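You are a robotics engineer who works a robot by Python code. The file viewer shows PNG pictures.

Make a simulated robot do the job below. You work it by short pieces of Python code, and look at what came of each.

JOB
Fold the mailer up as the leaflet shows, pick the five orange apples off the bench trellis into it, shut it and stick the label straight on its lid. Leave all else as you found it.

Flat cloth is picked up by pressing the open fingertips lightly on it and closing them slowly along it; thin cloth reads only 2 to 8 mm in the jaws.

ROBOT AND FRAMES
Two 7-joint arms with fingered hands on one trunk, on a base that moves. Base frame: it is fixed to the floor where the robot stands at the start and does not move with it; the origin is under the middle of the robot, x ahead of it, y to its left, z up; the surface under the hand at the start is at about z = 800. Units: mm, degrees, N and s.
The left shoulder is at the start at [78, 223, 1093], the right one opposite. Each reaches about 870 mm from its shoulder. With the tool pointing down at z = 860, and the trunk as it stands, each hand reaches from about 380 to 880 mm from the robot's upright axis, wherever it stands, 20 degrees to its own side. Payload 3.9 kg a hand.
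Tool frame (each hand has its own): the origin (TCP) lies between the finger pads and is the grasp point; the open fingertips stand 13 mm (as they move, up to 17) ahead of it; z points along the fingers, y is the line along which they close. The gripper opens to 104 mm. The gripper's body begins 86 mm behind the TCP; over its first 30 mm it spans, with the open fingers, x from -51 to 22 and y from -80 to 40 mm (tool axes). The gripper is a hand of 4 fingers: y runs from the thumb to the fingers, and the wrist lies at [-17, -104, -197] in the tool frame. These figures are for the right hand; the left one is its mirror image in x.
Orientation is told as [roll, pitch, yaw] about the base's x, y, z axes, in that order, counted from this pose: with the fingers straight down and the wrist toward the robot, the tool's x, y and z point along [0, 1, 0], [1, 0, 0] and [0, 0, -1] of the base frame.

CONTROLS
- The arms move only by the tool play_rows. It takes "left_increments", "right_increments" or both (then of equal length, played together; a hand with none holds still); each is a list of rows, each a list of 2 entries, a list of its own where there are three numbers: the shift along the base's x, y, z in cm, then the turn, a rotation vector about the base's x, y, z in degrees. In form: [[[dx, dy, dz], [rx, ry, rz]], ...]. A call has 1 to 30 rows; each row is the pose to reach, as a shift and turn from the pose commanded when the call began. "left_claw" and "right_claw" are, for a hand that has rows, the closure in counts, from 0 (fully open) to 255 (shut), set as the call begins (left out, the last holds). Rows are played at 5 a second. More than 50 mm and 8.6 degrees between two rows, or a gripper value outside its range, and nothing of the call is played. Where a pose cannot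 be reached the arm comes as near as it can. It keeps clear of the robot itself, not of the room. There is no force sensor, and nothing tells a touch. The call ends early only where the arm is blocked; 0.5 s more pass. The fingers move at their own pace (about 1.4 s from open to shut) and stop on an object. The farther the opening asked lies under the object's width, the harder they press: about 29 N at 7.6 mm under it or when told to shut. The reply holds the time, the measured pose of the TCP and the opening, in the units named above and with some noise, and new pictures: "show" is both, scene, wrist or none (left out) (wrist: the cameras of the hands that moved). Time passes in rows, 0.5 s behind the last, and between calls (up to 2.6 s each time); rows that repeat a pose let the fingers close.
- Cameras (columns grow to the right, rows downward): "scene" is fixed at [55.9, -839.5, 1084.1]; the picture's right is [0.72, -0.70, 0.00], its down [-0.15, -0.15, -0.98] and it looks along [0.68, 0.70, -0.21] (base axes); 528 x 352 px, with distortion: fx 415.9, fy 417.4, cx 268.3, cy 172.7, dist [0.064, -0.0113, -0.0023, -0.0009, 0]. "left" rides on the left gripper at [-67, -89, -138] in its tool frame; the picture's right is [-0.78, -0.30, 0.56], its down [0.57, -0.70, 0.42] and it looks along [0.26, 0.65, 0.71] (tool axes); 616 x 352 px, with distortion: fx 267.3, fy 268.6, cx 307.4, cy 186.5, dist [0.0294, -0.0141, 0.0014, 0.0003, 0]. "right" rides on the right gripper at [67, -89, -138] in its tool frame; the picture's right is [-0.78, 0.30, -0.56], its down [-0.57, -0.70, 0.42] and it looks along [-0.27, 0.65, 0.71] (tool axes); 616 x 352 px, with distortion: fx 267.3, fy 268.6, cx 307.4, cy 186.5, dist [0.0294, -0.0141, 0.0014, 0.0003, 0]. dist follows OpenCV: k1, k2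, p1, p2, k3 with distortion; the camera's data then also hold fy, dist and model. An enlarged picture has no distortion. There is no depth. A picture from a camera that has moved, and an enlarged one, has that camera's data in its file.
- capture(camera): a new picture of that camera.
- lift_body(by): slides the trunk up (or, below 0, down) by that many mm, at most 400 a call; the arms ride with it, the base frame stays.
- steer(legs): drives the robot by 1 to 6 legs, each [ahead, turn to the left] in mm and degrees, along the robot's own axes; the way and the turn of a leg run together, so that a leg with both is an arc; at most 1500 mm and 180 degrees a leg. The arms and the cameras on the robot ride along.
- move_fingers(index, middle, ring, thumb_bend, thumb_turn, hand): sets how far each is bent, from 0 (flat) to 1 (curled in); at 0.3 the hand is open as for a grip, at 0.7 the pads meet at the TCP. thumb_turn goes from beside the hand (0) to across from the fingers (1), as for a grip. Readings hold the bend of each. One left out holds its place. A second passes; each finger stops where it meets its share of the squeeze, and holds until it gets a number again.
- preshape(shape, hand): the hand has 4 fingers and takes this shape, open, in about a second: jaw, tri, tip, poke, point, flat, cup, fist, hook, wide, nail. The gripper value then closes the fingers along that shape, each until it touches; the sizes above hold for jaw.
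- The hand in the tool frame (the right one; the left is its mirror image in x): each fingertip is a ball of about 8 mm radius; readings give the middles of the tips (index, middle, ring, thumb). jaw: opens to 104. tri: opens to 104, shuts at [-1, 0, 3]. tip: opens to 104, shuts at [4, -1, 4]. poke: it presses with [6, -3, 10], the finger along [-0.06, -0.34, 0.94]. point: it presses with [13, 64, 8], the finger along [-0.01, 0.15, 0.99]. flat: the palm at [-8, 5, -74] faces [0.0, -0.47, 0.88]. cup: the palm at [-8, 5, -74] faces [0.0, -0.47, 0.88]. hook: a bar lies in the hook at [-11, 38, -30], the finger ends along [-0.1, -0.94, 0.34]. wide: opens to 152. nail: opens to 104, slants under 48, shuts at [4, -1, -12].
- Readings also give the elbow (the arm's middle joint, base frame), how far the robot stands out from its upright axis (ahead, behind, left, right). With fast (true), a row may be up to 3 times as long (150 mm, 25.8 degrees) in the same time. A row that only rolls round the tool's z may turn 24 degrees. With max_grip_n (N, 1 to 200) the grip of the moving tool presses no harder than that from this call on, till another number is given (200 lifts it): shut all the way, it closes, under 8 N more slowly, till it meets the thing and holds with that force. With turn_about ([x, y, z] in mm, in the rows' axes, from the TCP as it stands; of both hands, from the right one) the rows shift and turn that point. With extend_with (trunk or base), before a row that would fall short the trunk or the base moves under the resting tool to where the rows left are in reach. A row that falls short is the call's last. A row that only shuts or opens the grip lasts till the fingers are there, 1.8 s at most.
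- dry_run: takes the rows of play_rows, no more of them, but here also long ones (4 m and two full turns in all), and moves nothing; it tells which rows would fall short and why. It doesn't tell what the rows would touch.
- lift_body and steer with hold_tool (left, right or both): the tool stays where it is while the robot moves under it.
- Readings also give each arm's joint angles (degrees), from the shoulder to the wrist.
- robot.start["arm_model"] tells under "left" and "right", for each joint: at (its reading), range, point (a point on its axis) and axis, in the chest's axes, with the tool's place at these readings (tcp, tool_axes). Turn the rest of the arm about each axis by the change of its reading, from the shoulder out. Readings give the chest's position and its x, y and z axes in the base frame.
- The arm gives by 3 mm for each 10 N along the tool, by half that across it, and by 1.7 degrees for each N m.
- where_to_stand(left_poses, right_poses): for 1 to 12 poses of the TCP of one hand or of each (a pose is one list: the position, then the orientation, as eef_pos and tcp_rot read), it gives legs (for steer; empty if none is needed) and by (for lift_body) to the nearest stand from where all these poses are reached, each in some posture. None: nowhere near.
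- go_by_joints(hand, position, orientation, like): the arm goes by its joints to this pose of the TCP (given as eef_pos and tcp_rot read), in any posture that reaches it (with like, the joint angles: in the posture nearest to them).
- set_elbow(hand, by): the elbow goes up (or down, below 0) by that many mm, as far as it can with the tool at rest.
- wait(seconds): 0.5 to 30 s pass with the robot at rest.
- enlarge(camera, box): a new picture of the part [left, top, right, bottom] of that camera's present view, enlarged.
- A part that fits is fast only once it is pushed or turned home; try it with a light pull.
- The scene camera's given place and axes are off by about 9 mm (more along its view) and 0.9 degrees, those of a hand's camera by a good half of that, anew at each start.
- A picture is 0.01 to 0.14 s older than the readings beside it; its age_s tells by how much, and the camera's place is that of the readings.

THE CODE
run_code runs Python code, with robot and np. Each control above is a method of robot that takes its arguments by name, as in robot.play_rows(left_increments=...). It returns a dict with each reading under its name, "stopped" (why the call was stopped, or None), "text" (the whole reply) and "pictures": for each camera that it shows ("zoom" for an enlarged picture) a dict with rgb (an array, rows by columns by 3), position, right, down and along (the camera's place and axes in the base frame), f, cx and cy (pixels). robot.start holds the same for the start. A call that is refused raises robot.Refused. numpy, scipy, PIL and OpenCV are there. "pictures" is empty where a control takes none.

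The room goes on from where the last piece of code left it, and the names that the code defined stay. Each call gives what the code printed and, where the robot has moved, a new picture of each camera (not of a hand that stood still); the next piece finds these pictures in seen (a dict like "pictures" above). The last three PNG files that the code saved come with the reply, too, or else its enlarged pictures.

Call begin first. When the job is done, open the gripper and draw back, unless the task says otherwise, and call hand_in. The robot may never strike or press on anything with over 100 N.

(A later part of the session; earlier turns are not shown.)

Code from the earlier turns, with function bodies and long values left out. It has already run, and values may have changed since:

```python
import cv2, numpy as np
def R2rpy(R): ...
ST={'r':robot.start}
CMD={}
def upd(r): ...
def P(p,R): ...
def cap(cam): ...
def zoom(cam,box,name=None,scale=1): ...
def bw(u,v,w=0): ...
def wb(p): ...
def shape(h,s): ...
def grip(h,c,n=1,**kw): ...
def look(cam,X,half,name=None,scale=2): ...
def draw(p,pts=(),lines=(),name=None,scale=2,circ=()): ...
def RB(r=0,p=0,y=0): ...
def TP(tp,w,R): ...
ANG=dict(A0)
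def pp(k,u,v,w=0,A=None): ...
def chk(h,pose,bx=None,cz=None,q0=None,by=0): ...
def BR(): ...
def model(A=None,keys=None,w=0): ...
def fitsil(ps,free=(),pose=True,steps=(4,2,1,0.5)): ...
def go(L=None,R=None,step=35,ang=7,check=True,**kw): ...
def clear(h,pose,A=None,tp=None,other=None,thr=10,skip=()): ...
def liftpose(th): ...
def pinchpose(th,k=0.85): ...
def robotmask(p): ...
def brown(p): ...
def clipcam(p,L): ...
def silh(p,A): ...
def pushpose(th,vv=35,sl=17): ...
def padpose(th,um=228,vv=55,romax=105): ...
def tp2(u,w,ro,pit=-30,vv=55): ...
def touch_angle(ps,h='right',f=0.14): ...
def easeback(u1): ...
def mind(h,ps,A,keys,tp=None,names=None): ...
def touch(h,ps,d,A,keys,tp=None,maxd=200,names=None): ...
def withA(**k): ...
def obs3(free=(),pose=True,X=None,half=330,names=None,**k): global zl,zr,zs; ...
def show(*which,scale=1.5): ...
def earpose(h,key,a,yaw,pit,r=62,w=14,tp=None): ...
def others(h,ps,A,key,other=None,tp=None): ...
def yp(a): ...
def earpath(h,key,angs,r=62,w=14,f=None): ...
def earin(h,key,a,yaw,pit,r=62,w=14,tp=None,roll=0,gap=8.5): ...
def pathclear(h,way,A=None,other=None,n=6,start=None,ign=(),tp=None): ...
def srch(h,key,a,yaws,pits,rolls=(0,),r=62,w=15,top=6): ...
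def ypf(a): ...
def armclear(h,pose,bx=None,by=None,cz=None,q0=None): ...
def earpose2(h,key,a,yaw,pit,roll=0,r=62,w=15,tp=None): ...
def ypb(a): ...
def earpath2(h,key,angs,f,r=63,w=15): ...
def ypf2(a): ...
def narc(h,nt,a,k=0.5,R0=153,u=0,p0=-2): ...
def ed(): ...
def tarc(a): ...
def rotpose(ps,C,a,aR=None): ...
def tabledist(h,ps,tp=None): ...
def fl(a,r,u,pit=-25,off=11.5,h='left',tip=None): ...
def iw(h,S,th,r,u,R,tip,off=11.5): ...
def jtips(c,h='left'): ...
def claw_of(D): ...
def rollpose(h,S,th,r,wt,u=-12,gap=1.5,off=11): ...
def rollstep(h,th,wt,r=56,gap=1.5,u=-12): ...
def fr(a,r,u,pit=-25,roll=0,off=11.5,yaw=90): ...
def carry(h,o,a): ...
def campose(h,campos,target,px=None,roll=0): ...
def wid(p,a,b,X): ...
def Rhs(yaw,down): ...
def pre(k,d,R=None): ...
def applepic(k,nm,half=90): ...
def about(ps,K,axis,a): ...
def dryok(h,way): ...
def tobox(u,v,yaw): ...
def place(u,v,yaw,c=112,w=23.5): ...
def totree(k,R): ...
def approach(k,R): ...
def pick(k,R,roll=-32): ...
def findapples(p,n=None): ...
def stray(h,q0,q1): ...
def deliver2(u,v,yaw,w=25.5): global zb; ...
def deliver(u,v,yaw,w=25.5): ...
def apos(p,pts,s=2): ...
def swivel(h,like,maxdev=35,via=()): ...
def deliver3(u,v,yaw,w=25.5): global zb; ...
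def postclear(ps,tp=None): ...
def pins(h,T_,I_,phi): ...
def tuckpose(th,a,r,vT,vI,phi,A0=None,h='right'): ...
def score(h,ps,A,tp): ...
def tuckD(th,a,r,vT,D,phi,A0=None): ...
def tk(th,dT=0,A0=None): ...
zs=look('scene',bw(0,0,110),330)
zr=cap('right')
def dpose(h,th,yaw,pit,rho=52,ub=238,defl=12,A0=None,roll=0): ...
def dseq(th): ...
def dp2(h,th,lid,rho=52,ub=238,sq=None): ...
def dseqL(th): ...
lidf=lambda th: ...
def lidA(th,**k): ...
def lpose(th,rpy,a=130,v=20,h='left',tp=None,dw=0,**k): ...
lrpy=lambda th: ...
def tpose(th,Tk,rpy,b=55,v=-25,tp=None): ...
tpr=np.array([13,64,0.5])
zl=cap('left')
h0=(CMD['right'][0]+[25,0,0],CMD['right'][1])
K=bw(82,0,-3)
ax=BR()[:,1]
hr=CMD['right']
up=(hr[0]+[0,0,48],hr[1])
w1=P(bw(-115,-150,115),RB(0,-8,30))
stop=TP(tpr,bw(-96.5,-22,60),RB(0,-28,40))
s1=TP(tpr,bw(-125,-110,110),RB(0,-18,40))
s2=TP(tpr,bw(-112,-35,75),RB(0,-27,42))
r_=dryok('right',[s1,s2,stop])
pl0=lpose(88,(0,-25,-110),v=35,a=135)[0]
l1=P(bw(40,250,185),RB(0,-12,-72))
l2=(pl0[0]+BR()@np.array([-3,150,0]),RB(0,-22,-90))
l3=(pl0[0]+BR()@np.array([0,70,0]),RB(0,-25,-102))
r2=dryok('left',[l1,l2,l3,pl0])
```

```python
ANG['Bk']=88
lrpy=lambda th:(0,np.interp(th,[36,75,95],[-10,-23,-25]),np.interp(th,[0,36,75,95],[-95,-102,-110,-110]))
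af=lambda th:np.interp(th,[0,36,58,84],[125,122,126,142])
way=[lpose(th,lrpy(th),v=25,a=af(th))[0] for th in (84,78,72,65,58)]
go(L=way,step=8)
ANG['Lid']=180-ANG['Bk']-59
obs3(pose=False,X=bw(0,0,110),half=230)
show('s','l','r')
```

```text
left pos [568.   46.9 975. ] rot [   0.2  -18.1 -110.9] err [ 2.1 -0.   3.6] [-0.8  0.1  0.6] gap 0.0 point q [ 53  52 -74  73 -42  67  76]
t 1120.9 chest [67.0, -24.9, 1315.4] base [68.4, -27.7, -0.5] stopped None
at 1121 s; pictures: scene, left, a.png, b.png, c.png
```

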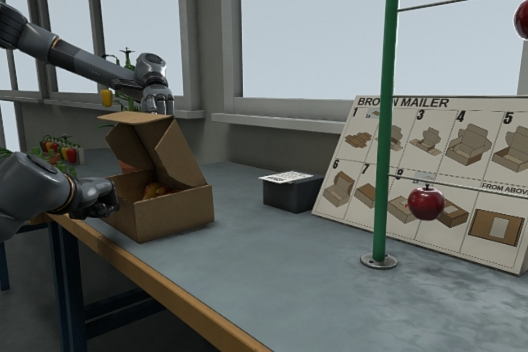

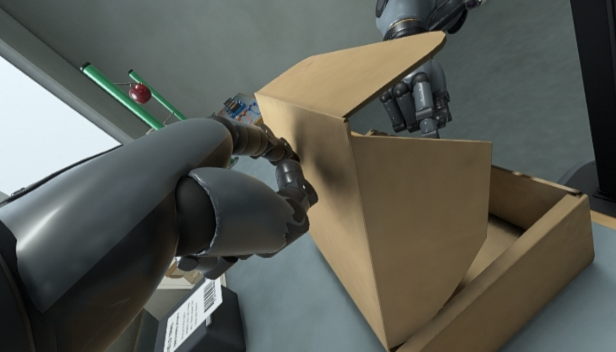

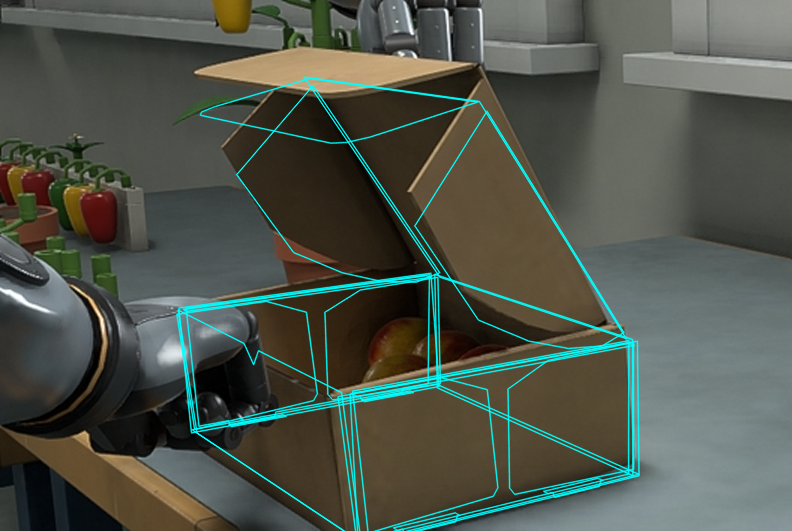

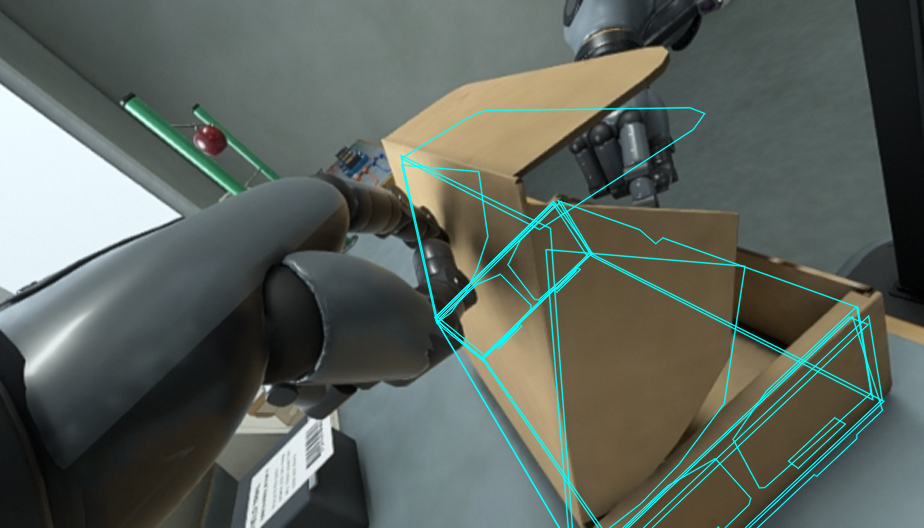

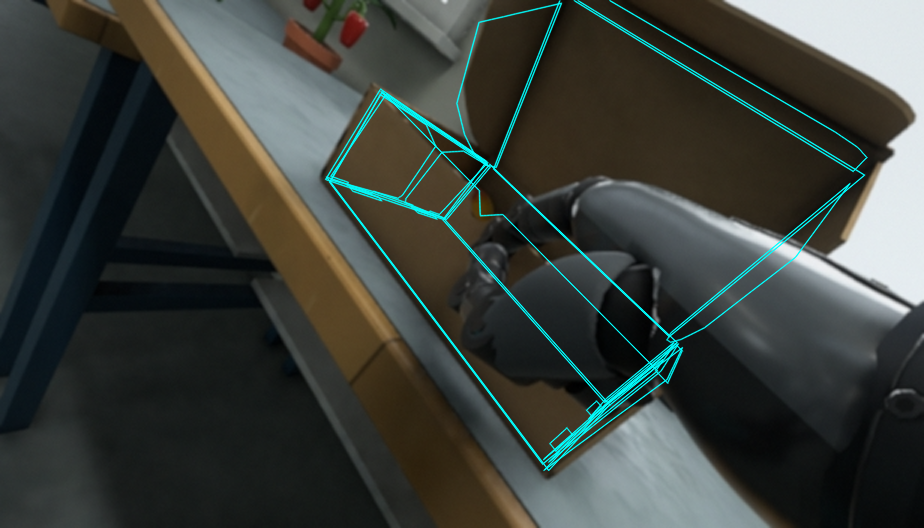

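```python
z1=zoom('left',[360,240,555,351],'a.png',2)
z2=look('scene',bw(55,-115,90),60,'b.png',2)
z3=look('scene',bw(55,115,90),70,'c.png',2)
print(ST['r']['left_fingertips'],ST['r']['right_fingertips'])
```

```text
[[-12.8, 66.1, -2.1], [10.6, -6.8, -54.9], [29.7, -8.9, -61.5], [-19.7, 30.0, -25.3]] [[13.2, 60.9, 0.5], [-11.6, -6.6, -55.7], [-30.1, -9.8, -60.8], [18.3, 30.4, -26.0]]
at 1121 s; pictures: a.png, b.png, c.png
```

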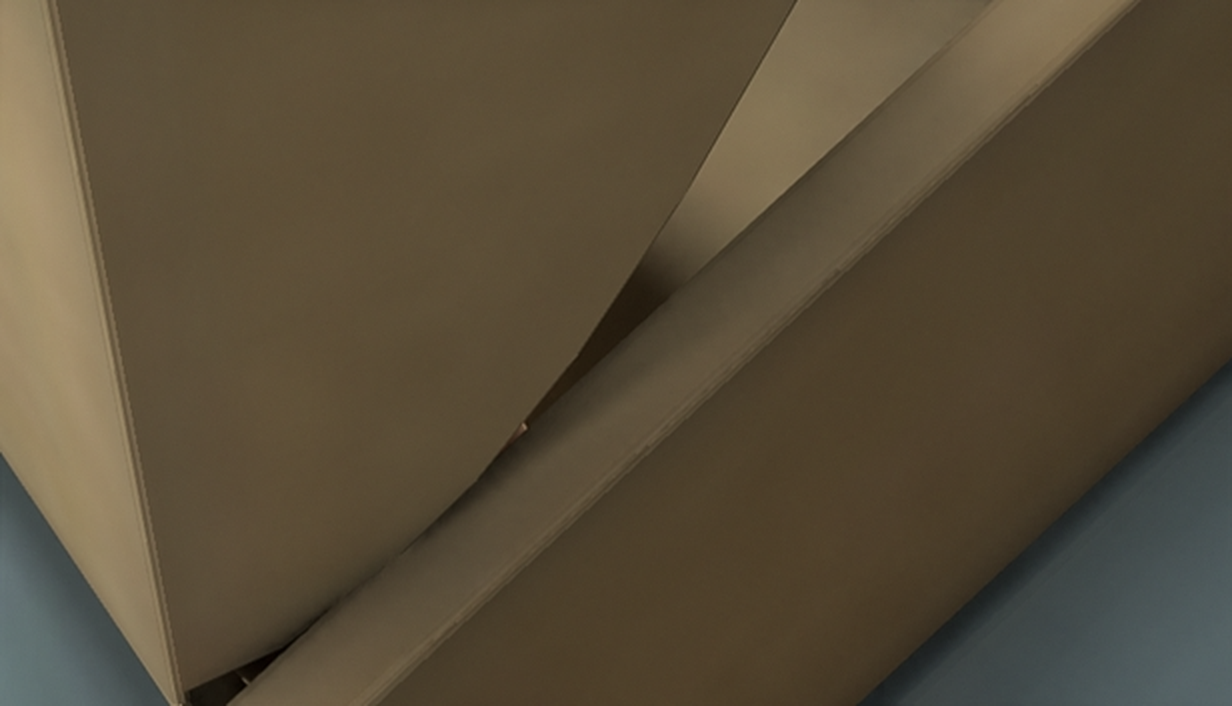

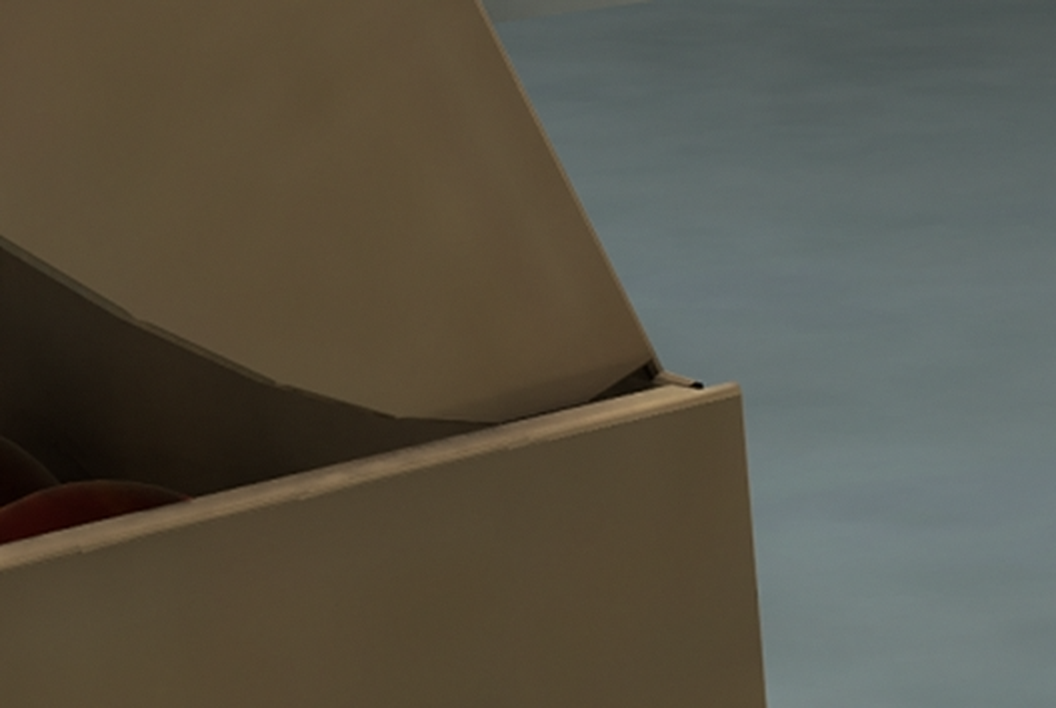

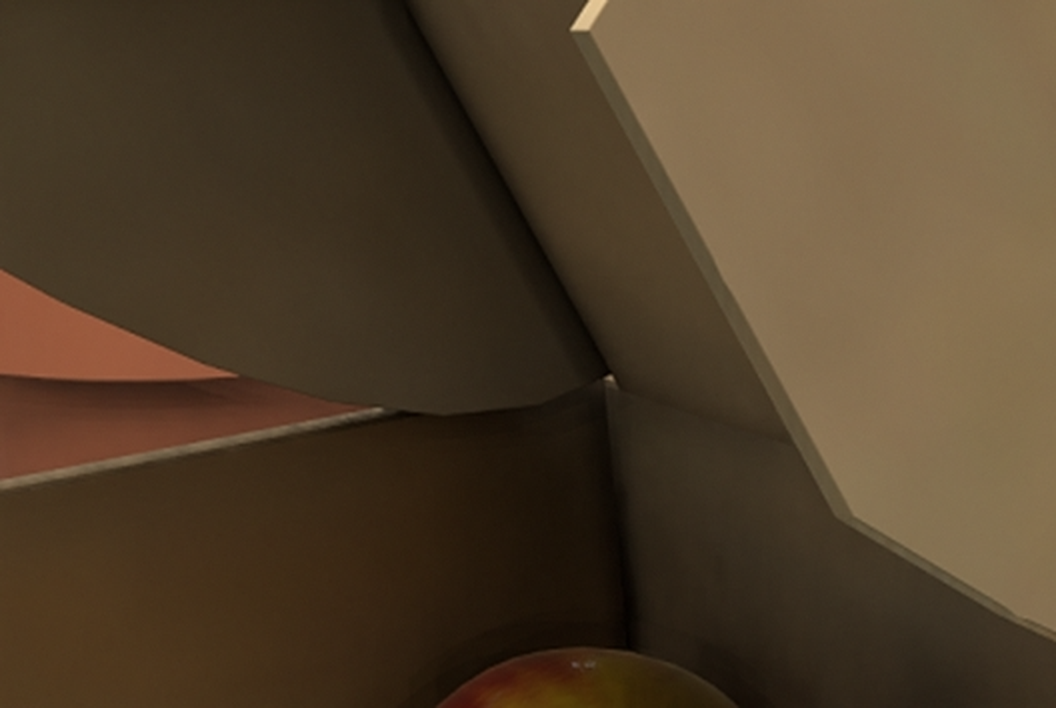

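```python
way=[lpose(th,lrpy(th),v=25,a=af(th))[0] for th in (63,68,74,80,88)]
go(L=way,step=7)
ANG['Lid']=14;ANG['Bk']=87
obs3(pose=False,X=bw(0,0,110),half=260)
fitsil([zs,zl,zr],['Lid'],pose=True)
show('s','l','r')
```

```text
left pos [632.2  41.  992.9] rot [   0.2  -24.  -114.8] err [0.5 2.2 1.8] [ 0.2 -0.3  0.2] gap 96.0 point q [ 60  37 -74  44 -35  84  66]
t 1124.1 chest [66.8, -26.9, 1316.2] base [68.4, -27.7, -0.5] stopped None
{'x': 498.0, 'y': -23.5, 'a': -1.3, 'Lid': 14.0}
at 1124 s; pictures: scene, left, a.png, b.png, c.png
```

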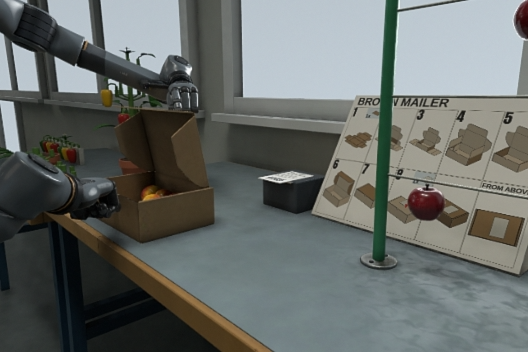

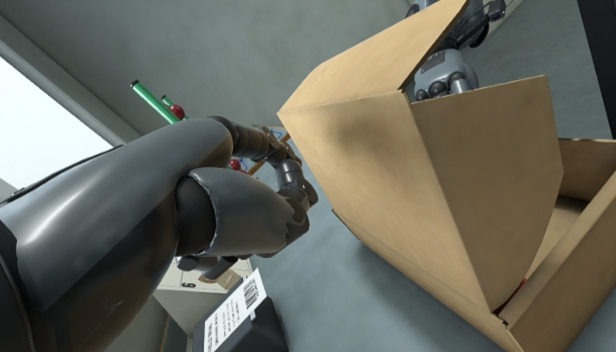

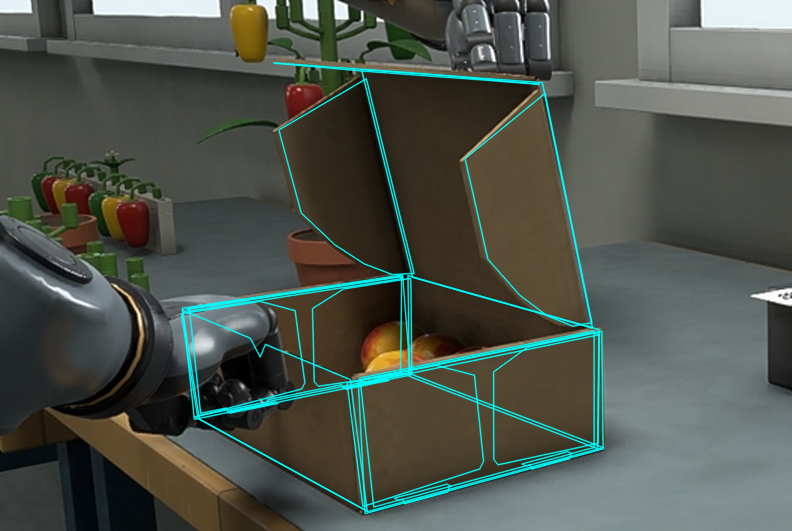

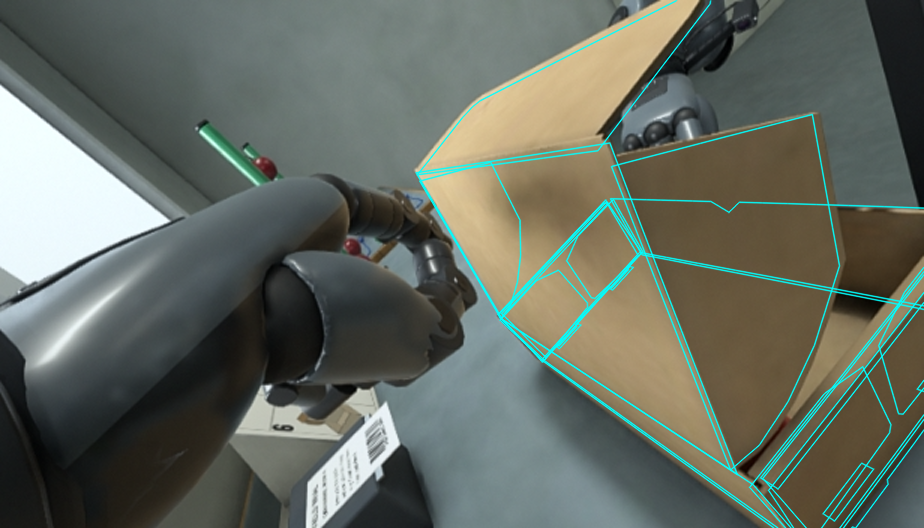

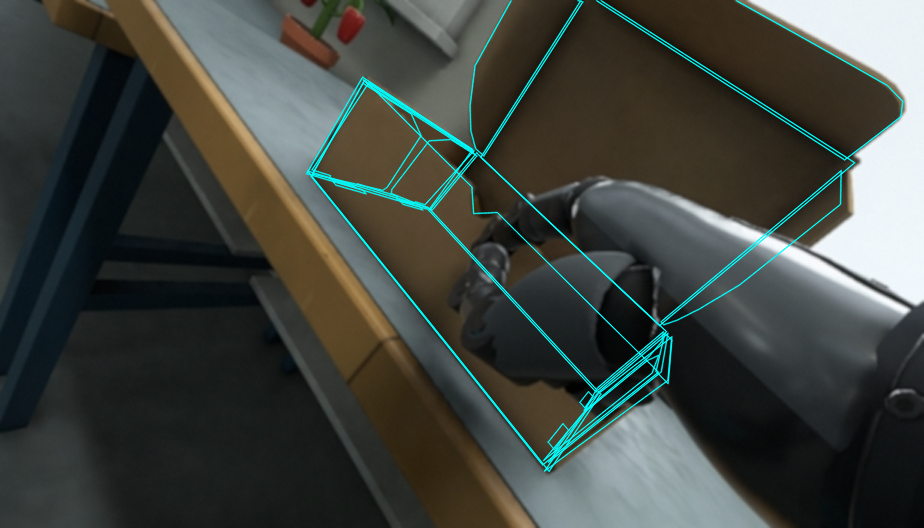

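```python
def cpose(th,D,phi,aT=118,rho=48,aI=135,vI=85,h='left',dI=0,dT=0):
    s=1 if h=='left' else -1;k='DL' if s>0 else 'DR'
    A=lidA(th,**{k:D})
    T_=pp(k,159+aT,s*(115+rho),-11.5-dT,A);I_=pp('Lid',159+aI,s*vI,-11.5-dI,A)
    ps_,c,tp=pins(h,T_,I_,phi);return ps_,c,tp,A
for th in (79,55):
  for aT,aI in ((118,135),(95,140),(75,140)):
    for phi in (-60,-30,0,30,60):
        ps_,c,tp,A=cpose(th,92,phi,aT=aT,aI=aI)
        cl=clear('left',ps_,A,tp=tp,thr=8);cl={k:v for k,v in cl.items() if k not in('DL:thumbtip','Lid:indextip') or v<-1}
        print(th,aT,aI,phi,c,np.round(R2rpy(ps_[1])),cl,chk('left',ps_).split('elbow')[0],chk('left',ps_).split('wrist')[1])
```

```text
79 118 135 -60 122 [-133.  -16.  -42.] {'Lid:palm': 0, 'Lid:middletip': -8, 'Lid:ring': 0, 'Lid:ringtip': -8, 'DL:palm': 0, 'SL:palm': 5, 'TL:palm': 5, 'table:wrist': -31} q [ 37.  18. -88.  27.  31. 114. 143.] e 18 3   [569. 219. 841.]
79 118 135 -30 122 [-104.  -15.  -38.] {'Lid:middletip': -2, 'Lid:ringtip': -4} q [ 34.  33. -71.  43.   5.  94. 130.] e 0 0   [593. 279. 904.]
79 118 135 0 122 [-76. -15. -33.] {'Lid:middletip': 4} q [ 31.  57. -70.  77.   0.  61. 115.] e 0 0   [562. 305. 999.]
79 118 135 30 122 [-47. -18. -30.] {} q [ 23.  72. -61. 103.  -9.  28. 107.] e 0 0   [ 505.  287. 1082.]
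79 118 135 60 122 [-18. -22. -28.] {} q [ 22.  79. -62. 121. -25.  -8. 106.] e 0 0   [ 436.  229. 1131.]
79 95 140 -60 92 [-120.  -35.  -43.] {'Lid:middletip': -1, 'Lid:ringtip': -1, 'table:wrist': -21} q [ 39.  23. -85.  32.  21. 114. 123.] e 45 7   [596. 220. 875.]
79 95 140 -30 92 [-93. -34. -39.] {'Lid:middletip': 6} q [ 37.  25. -67.  28.  -1. 105. 110.] e 0 0   [616. 277. 905.]
79 95 140 0 92 [-66. -35. -34.] {} q [ 24.  53. -61.  75.  -2.  64.  94.] e 0 0   [552. 306. 981.]
79 95 140 30 92 [-38. -38. -31.] {'Lid:index': 6, 'Tk:index': 7} q [  1.  55. -37. 100. -19.  31.  87.] e 0 0   [ 469.  287. 1039.]
79 95 140 60 92 [ -9. -42. -29.] {'Lid:index': -1, 'Tk:index': 0, 'Tk:indextip': 3} q [-16.  44. -28. 115. -43.   4.  78.] e 0 0   [ 390.  227. 1065.]
79 75 140 -60 63 [-113.  -45.  -45.] {'Lid:middletip': 2, 'Lid:ringtip': 6, 'table:wrist': -18} q [ 41.  25. -86.  35.  17. 114. 111.] e 59 10   [607. 218. 891.]
79 75 140 -30 63 [-87. -45. -40.] {} q [  48.   22. -117.   21.   45.  114.   90.] e 1 0   [626. 274. 899.]
79 75 140 0 63 [-61. -46. -36.] {} q [ 21.  48. -57.  70.  -3.  69.  83.] e 0 0   [550. 305. 959.]
79 75 140 30 63 [-34. -49. -32.] {'Lid:index': -1, 'Tk:index': 0, 'Tk:indextip': 5, 'DL:index': 6} q [ -4.  45. -31.  95. -21.  38.  74.] e 0 0   [ 459.  287. 1003.]
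79 75 140 60 63 [ -5. -52. -31.] {'Lid:index': -6, 'Lid:indextip': -3, 'Lid:middle': 4, 'Tk:index': -6, 'Tk:indextip': 0, 'Tk:middle': 5} q [-23.  23. -20. 109. -44.  19.  60.] e 0 0   [ 378.  226. 1019.]
55 118 135 -60 122 [-115.  -33.  -50.] {'Lid:palm': 0, 'Lid:middletip': -8, 'Lid:ring': 0, 'Lid:ringtip': -8, 'DL:palm': 0, 'SL:palm': 3, 'TL:palm': 3, 'table:wrist': -26} q [ 38.  26. -89.  37.  15. 114. 117.] e 35 6   [576. 223. 863.]
55 118 135 -30 122 [-88. -33. -45.] {'Lid:middletip': -2, 'Lid:ringtip': -4} q [ 32.  35. -71.  46.  -3.  97. 105.] e 0 0   [582. 279. 903.]
55 118 135 0 122 [-61. -35. -40.] {'Lid:middletip': 4} q [ 20.  58. -63.  82.  -4.  62.  89.] e 0 0   [516. 306. 977.]
55 118 135 30 122 [-33. -38. -37.] {} q [ -7.  57. -36. 105. -23.  32.  82.] e 0 0   [ 430.  288. 1030.]
55 118 135 60 122 [ -4. -42. -36.] {} q [-26.  39. -24. 117. -47.  10.  70.] e 0 0   [ 347.  231. 1047.]
55 95 140 -60 92 [-95. -50. -61.] {'Lid:middletip': -1, 'Lid:ringtip': -1, 'table:wrist': 6} q [ 46.  29. -98.  40.  12. 114.  93.] e 45 8   [611. 220. 905.]
55 95 140 -30 92 [-70. -51. -55.] {'Lid:middletip': 6} q [ 34.  32. -68.  39.  -8. 103.  85.] e 0 0   [602. 277. 913.]
55 95 140 0 92 [-44. -54. -50.] {} q [ 15.  51. -55.  77.  -8.  68.  70.] e 0 0   [513. 307. 956.]
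55 95 140 30 92 [-16. -58. -47.] {'Lid:index': 6, 'Tk:index': 7} q [-13.  40. -27.  97. -25.  46.  58.] e 0 0   [414. 289. 976.]
55 95 140 60 92 [ 14. -61. -48.] {'Lid:index': -1, 'Tk:index': 0, 'Tk:indextip': 3} q [-32.  13. -17. 105. -39.  37.  35.] e 0 0   [331. 229. 968.]
55 75 140 -60 63 [-80. -59. -72.] {'Lid:middletip': 2, 'Lid:ringtip': 6} q [  50.   30. -104.   41.   12.  114.   78.] e 51 10   [627. 215. 925.]
55 75 140 -30 63 [-56. -60. -66.] {} q [ 37.  27. -68.  30. -10. 110.  74.] e 0 0   [616. 274. 911.]
55 75 140 0 63 [-30. -63. -61.] {} q [ 15.  46. -53.  71.  -9.  75.  59.] e 0 0   [521. 306. 936.]
55 75 140 30 63 [ -2. -67. -59.] {'Lid:index': -1, 'Tk:index': 0, 'Tk:indextip': 5, 'DL:index': 6} q [-11.  35. -28.  89. -21.  56.  45.] e 0 0   [419. 288. 939.]
55 75 140 60 63 [ 31. -70. -62.] {'Lid:index': -6, 'Lid:indextip': -3, 'Lid:middle': 4, 'Tk:index': -6, 'Tk:indextip': 0, 'Tk:middle': 5} q [-28.  10. -17.  96. -30.  50.  22.] e 0 0   [339. 226. 921.]
at 1124 s; pictures: none, as the robot has not moved
```

```python
cl=CMD['left']
l3=(cl[0]+BR()@np.array([0,80,0]),RB(0,-25,-102));l2=(cl[0]+BR()@np.array([-15,170,0]),RB(0,-22,-88))
go(L=[l3,l2])
pc0,c0,tp0,A=cpose(79,79,20,dI=9,dT=7)
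print(c0,np.round(R2rpy(pc0[1])),wb(pc0[0]).round())
shape('left','jaw');grip('left',c0,4,max_grip_n=200)
pca=(pc0[0]-pc0[1][:,2]*70,pc0[1])
lm=P(bw(110,240,190),RB(-30,-20,-58))
pathclear('left',[lm,pca,pc0],ANG,CMD['right']);r2=dryok('left',[lm,pca,pc0]);print(r2)
if r2=='ok':
    go(L=[lm,pca]);go(L=[pc0],step=15)
    obs3(pose=False,X=bw(0,0,110),half=260)
    show('s','l','r')
```

```text
left pos [622.5 207.6 991.9] rot [  0.2 -22.  -89.3] err [ 2.  -1.5  0.8] [ 0.  -0.2  0.1] gap 96.0 point q [ 43  65 -64  66 -31  69  71]
t 1125.7 chest [66.4, -26.4, 1316.2] base [68.4, -27.7, -0.5] stopped None
86 [-54. -14. -40.] [ 54. 117. 197.]
left jaw [[-11.7, 55.6, 3.2], [10.0, 51.6, 4.7], [34.8, 53.3, 1.6], [-0.8, -55.7, 2.1]] [0.33, 0.36, 0.35, 0.35, 0.97] 92.0
left 86 [[-11.0, 41.5, 4.2], [12.2, 42.2, 4.7], [32.7, 42.5, -0.2], [-0.7, -43.1, 3.6]] [0.44, 0.44, 0.44, 0.45, 0.99] 66.7 {}
  -> [110. 240. 190.] {}
  -> [ 81. 167. 237.] {}
  -> [ 54. 117. 197.] {'Lid:indextip': 9, 'DL:thumbtip': 6}
ok
left pos [ 586.   144.9 1037.7] rot [-54.2 -13.8 -39.9] err [ 3.6  3.1 -0.5] [ 0.   0.5 -0.4] gap 66.7 jaw q [ 37  69 -66  80 -14  58 121]
t 1131.2 chest [67.2, -26.7, 1316.2] base [68.4, -27.7, -0.5] stopped None
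left pos [557.6  92.6 999.1] rot [-54.  -13.9 -39.9] err [3.4 0.8 0.9] [ 0.1  0.3 -0.3] gap 66.7 jaw q [ 33  65 -66  86 -15  49 118]
t 1132.7 chest [66.8, -26.9, 1316.2] base [68.4, -27.7, -0.6] stopped None
at 1133 s; pictures: scene, left, a.png, b.png, c.png
```

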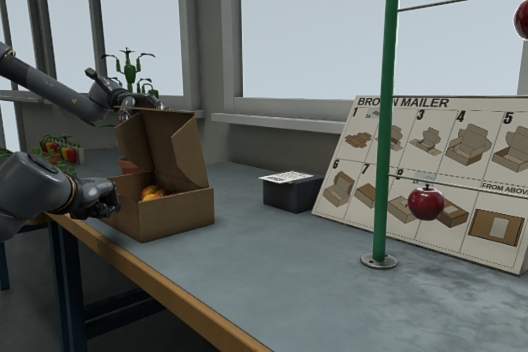

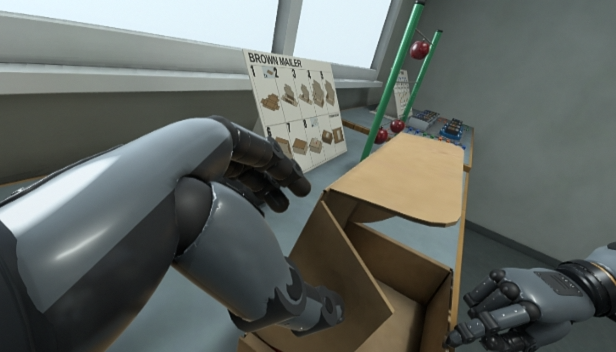

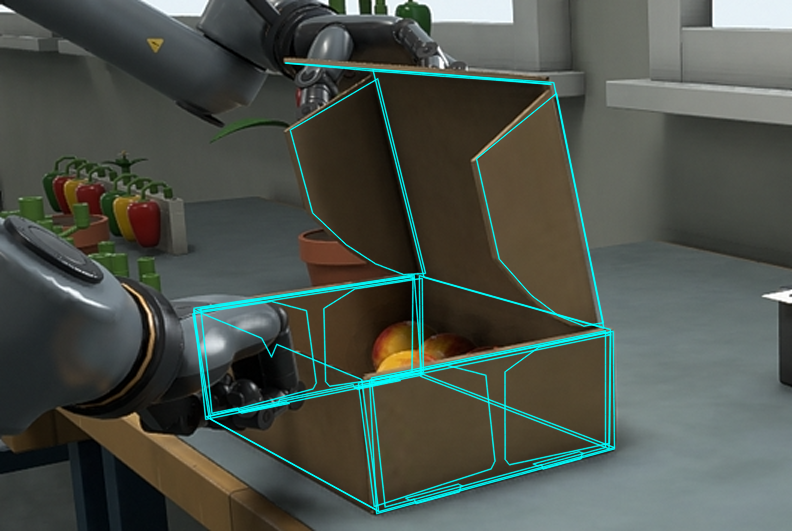

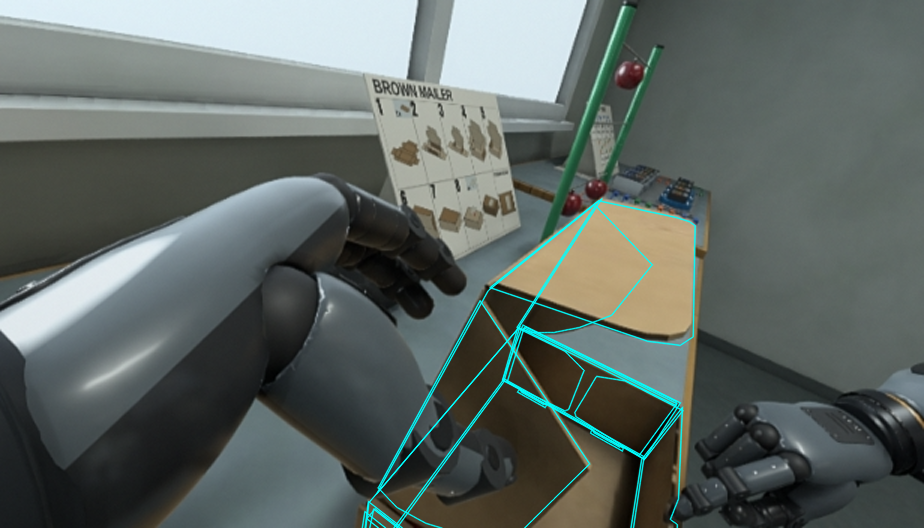

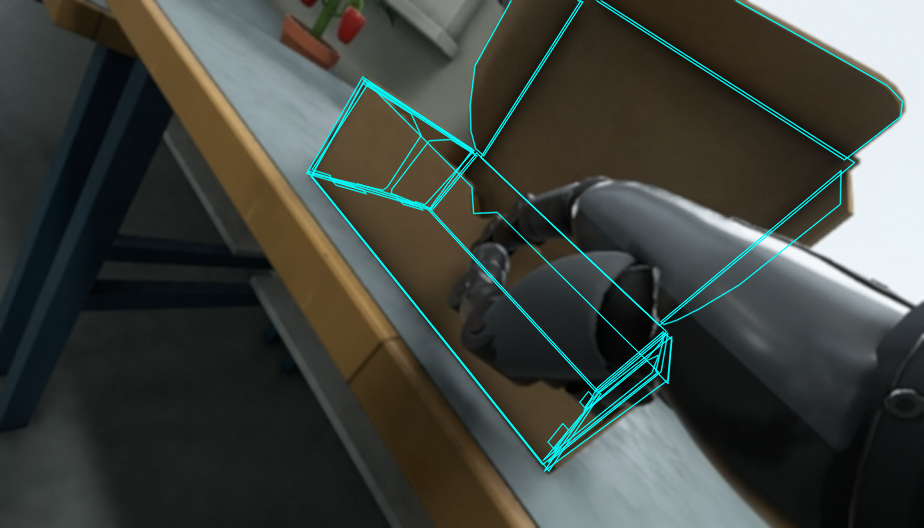

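```python
ps1,c1,tp1,A=cpose(79,91,20);print(c1)
go(L=[ps1],lc=c1,step=5)
grip('left',c1,2)
zl1=cap('left');draw(zl1,lines=model(A),name='c.png',scale=1.5)
ANG['Bk']=88
way=[cpose(th,91,20)[0] for th in (74,69,65,61)]
go(L=way,step=7)
ANG['Lid']=180-88-63;ANG['DL']=89
obs3(pose=False,X=bw(0,0,110),half=230)
show('s','l')
```

```text
121
left pos [547.6  84.  997.4] rot [-56.4 -16.5 -31.5] err [0.8 0.1 0.3] [ 0.1  0.1 -0. ] gap 53.6 jaw q [ 24  66 -61  93 -11  40 113]
t 1133.8 chest [66.7, -26.8, 1316.2] base [68.4, -27.7, -0.5] stopped None
left 121 [[-10.2, 33.9, 4.6], [10.9, 35.4, 3.7], [33.5, 34.9, 0.2], [0.3, -37.1, 3.5]] [0.49, 0.49, 0.49, 0.49, 1.0] 54.4 {}
left pos [514.   86.  983.2] rot [-46.  -31.9 -35.6] err [3.5 1.3 3.9] [-0.1  0.   0.2] gap 46.4 jaw q [  9  65 -51 100  -9  39  88]
t 1136.5 chest [66.7, -26.8, 1316.0] base [68.4, -27.7, -0.5] stopped None
at 1136 s; pictures: scene, right, left, c.png, a.png, b.png
```

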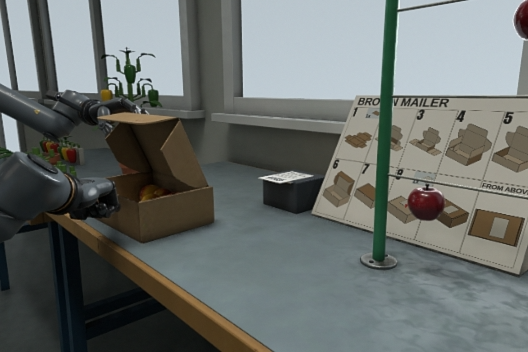

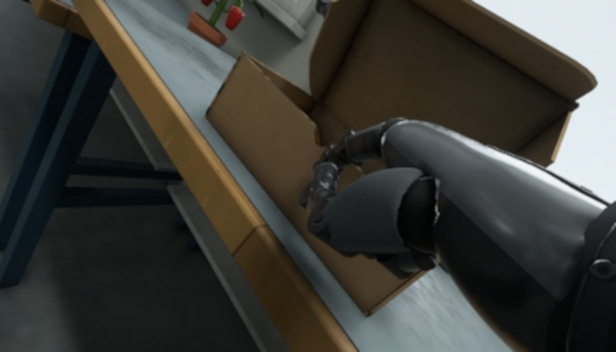

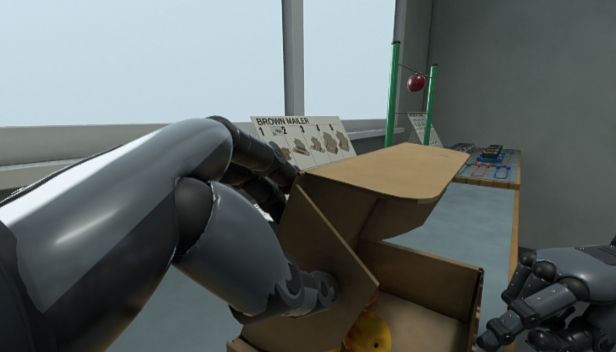

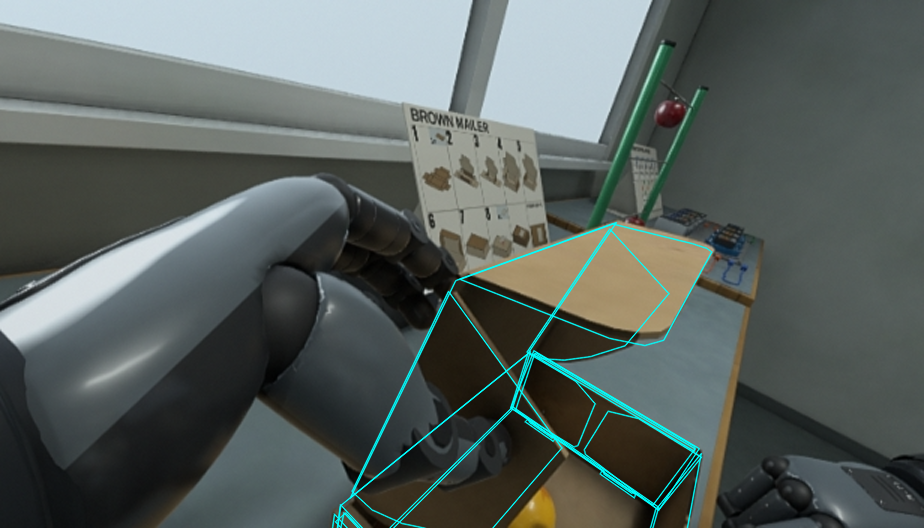

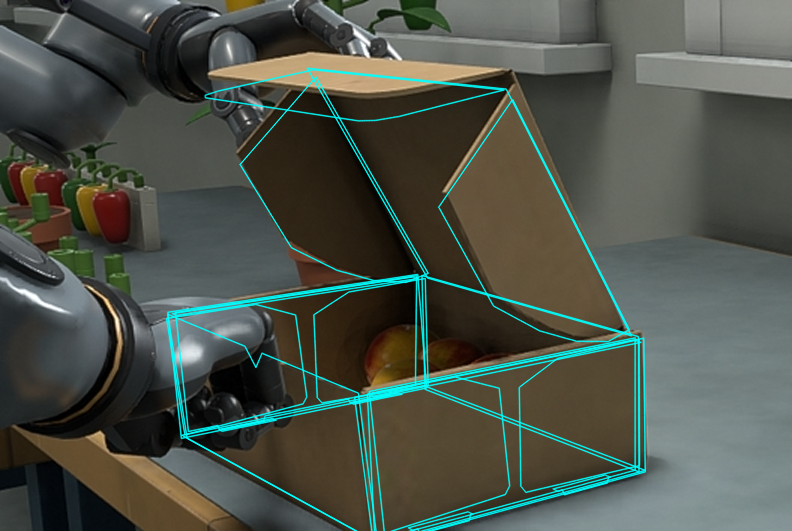

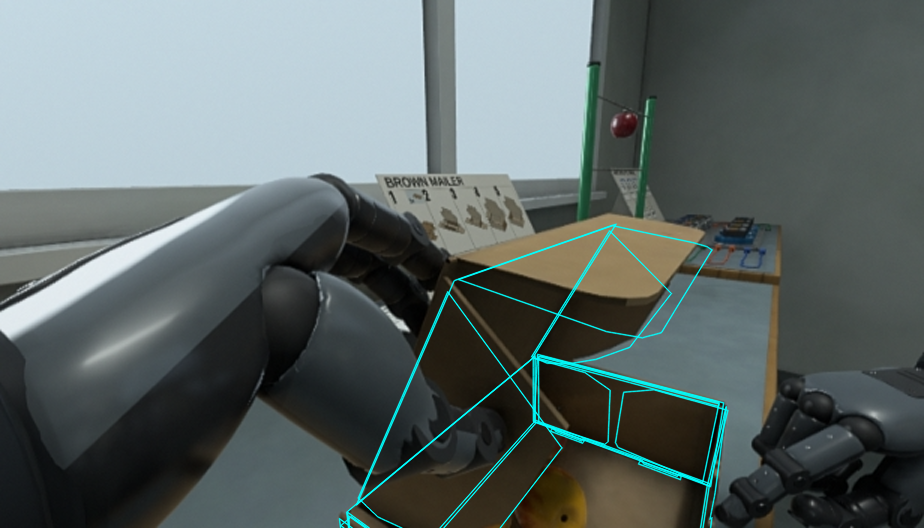

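```python
z1=look('scene',bw(55,-115,90),60,'a.png',2)
z2=look('scene',bw(55,115,90),70,'b.png',2)
z3=look('right',bw(55,115,85),70,'c.png',2)
print(ST['r']['left_fingertips'],ST['r']['right_fingertips'])
```

```text
[[-10.2, 33.9, 4.6], [11.1, 29.3, 4.5], [32.1, 23.3, -0.4], [0.6, -31.5, 3.1]] [[13.3, 62.2, 1.1], [-11.6, -6.6, -55.7], [-30.1, -9.8, -60.8], [18.3, 30.4, -26.0]]
at 1136 s; pictures: a.png, b.png, c.png
```

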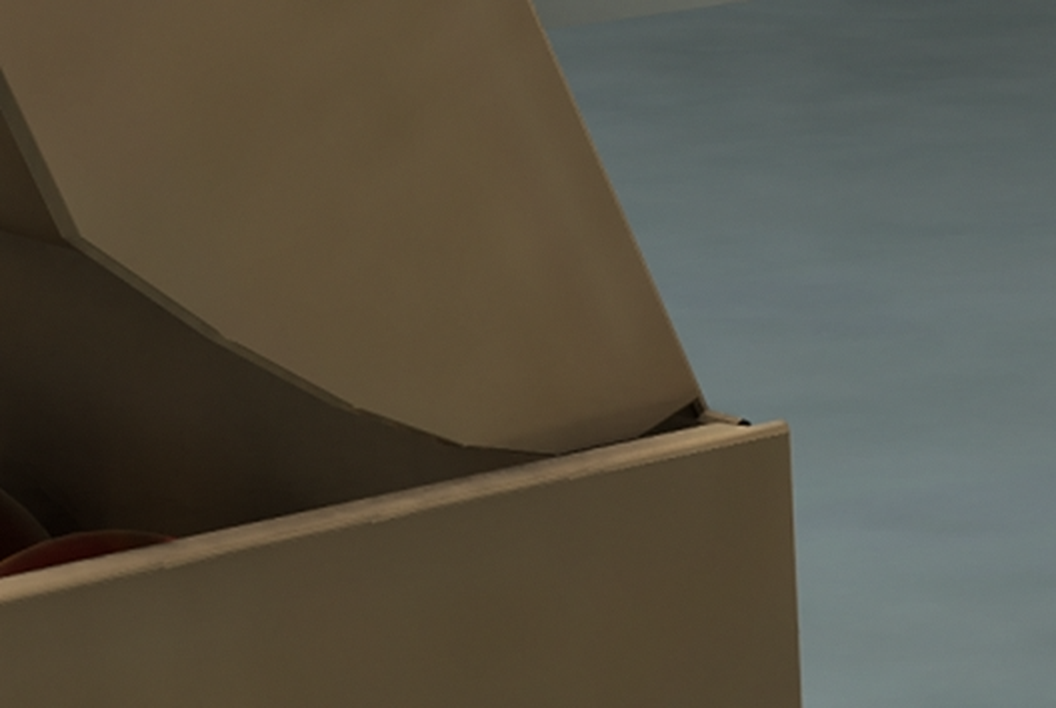

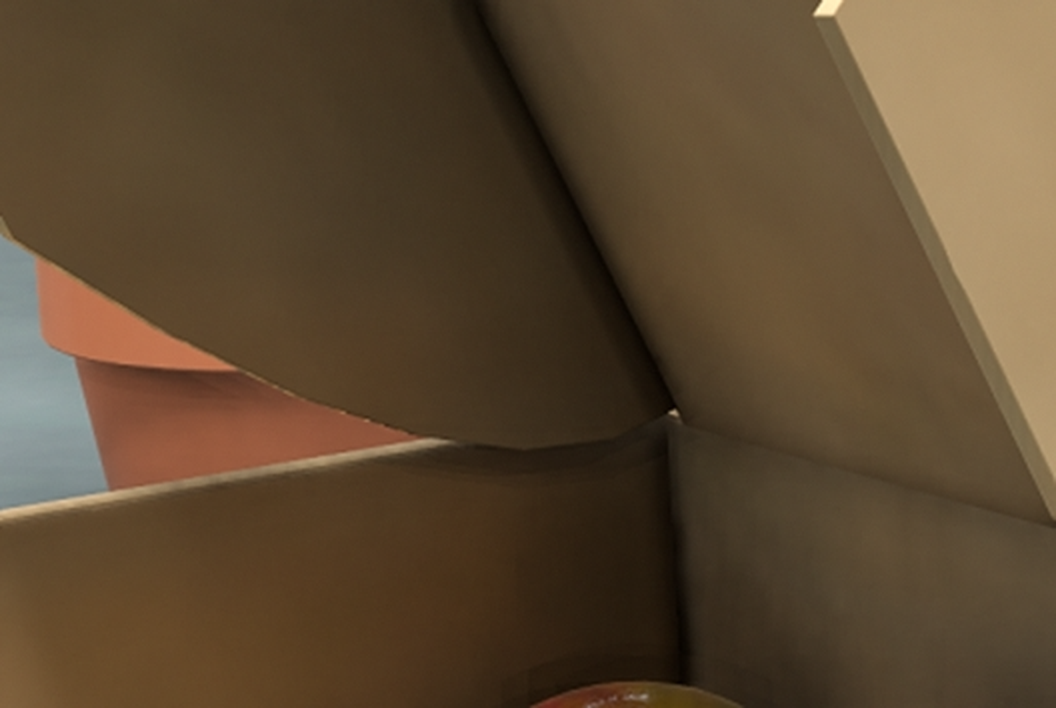

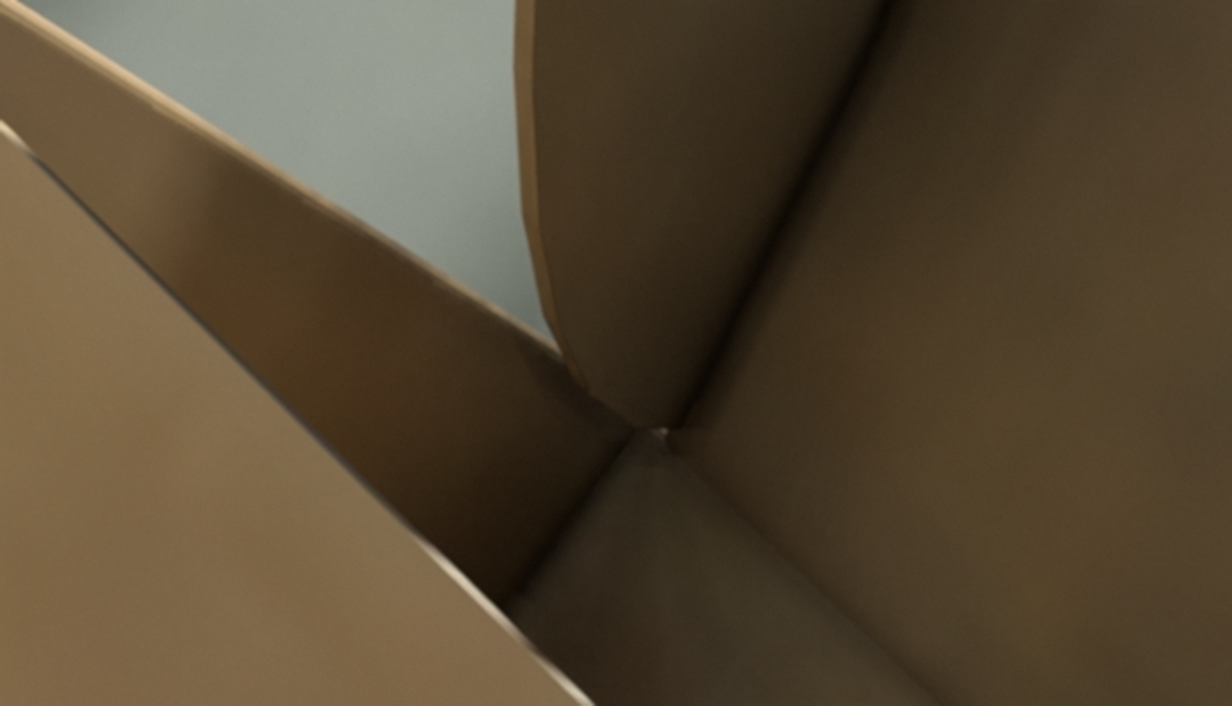

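```python
go(L=[cpose(65,88,20)[0],cpose(68,88,20)[0]],step=6)
ANG['Lid']=180-88-70;ANG['DL']=90
def rflap(th,D,rpy=(0,-50,80),a=112,rho=50):
    A=lidA(th,DR=D);return TP(tpr,bw(*pp('DR',159+a,-(115+rho),-11.5,A)),RB(*rpy)),A
pr0,A=rflap(70,68)
s2=TP(tpr,bw(-120,-35,75),RB(0,-27,42));s3=TP(tpr,bw(-115,-150,110),RB(0,-30,55));s4=TP(tpr,bw(-30,-180,150),RB(0,-45,75))
pathclear('right',[s2,s3,s4,pr0],ANG,CMD['left']);r_=dryok('right',[s2,s3,s4,pr0]);print(r_,chk('right',pr0))
for th in (70,60,50): 
    p_,A=rflap(th,92);print(th,clear('right',p_,A,other=CMD['left'],thr=15))
if r_=='ok':
    go(R=[s2,s3,s4,pr0],step=25)
    obs3(pose=False,X=bw(0,0,110),half=230)
    fitsil([zs,zl,zr],['Lid'],pose=True)
    show('s','l','r')
```

```text
left pos [525.9  86.2 988. ] rot [-49.  -25.9 -35.7] err [2.1 0.6 0.2] [-0.1 -0.3  0. ] gap 45.0 jaw q [ 17  66 -56  97 -10  39  98]
t 1137.7 chest [66.7, -26.7, 1315.9] base [68.4, -27.7, -0.5] stopped None
  -> [-154.  -83.   46.] {'F:index': 2, 'F:indextip': -3}
  -> [-136. -203.   78.] {}
  -> [ -29. -227.  105.] {}
  -> [  11. -186.  118.] {}
ok q [ -1.  41. -22.  74. -42.  74.  62.] e 0 0 elbow [ 157. -431. 1089.] wrist [ 479. -427.  966.]
70 {'DR:index': 14, 'DR:indextip': 1}
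60 {'DR:index': 14, 'DR:indextip': 1}
50 {'DR:index': 14, 'DR:indextip': 1}
right pos [ 503.3 -211.3  919.1] rot [  0.2 -49.6  78.7] err [-1.4 -1.4 -0.8] [-0.4  0.2  0.2] gap 95.8 point q [  0  44 -26  74 -39  72  61]
t 1141.5 chest [66.3, -25.7, 1315.7] base [68.4, -27.7, -0.5] stopped None
{'x': 497.0, 'y': -19.5, 'a': 0.0, 'Lid': 21.2}
at 1141 s; pictures: scene, right, left, a.png, b.png, c.png
```

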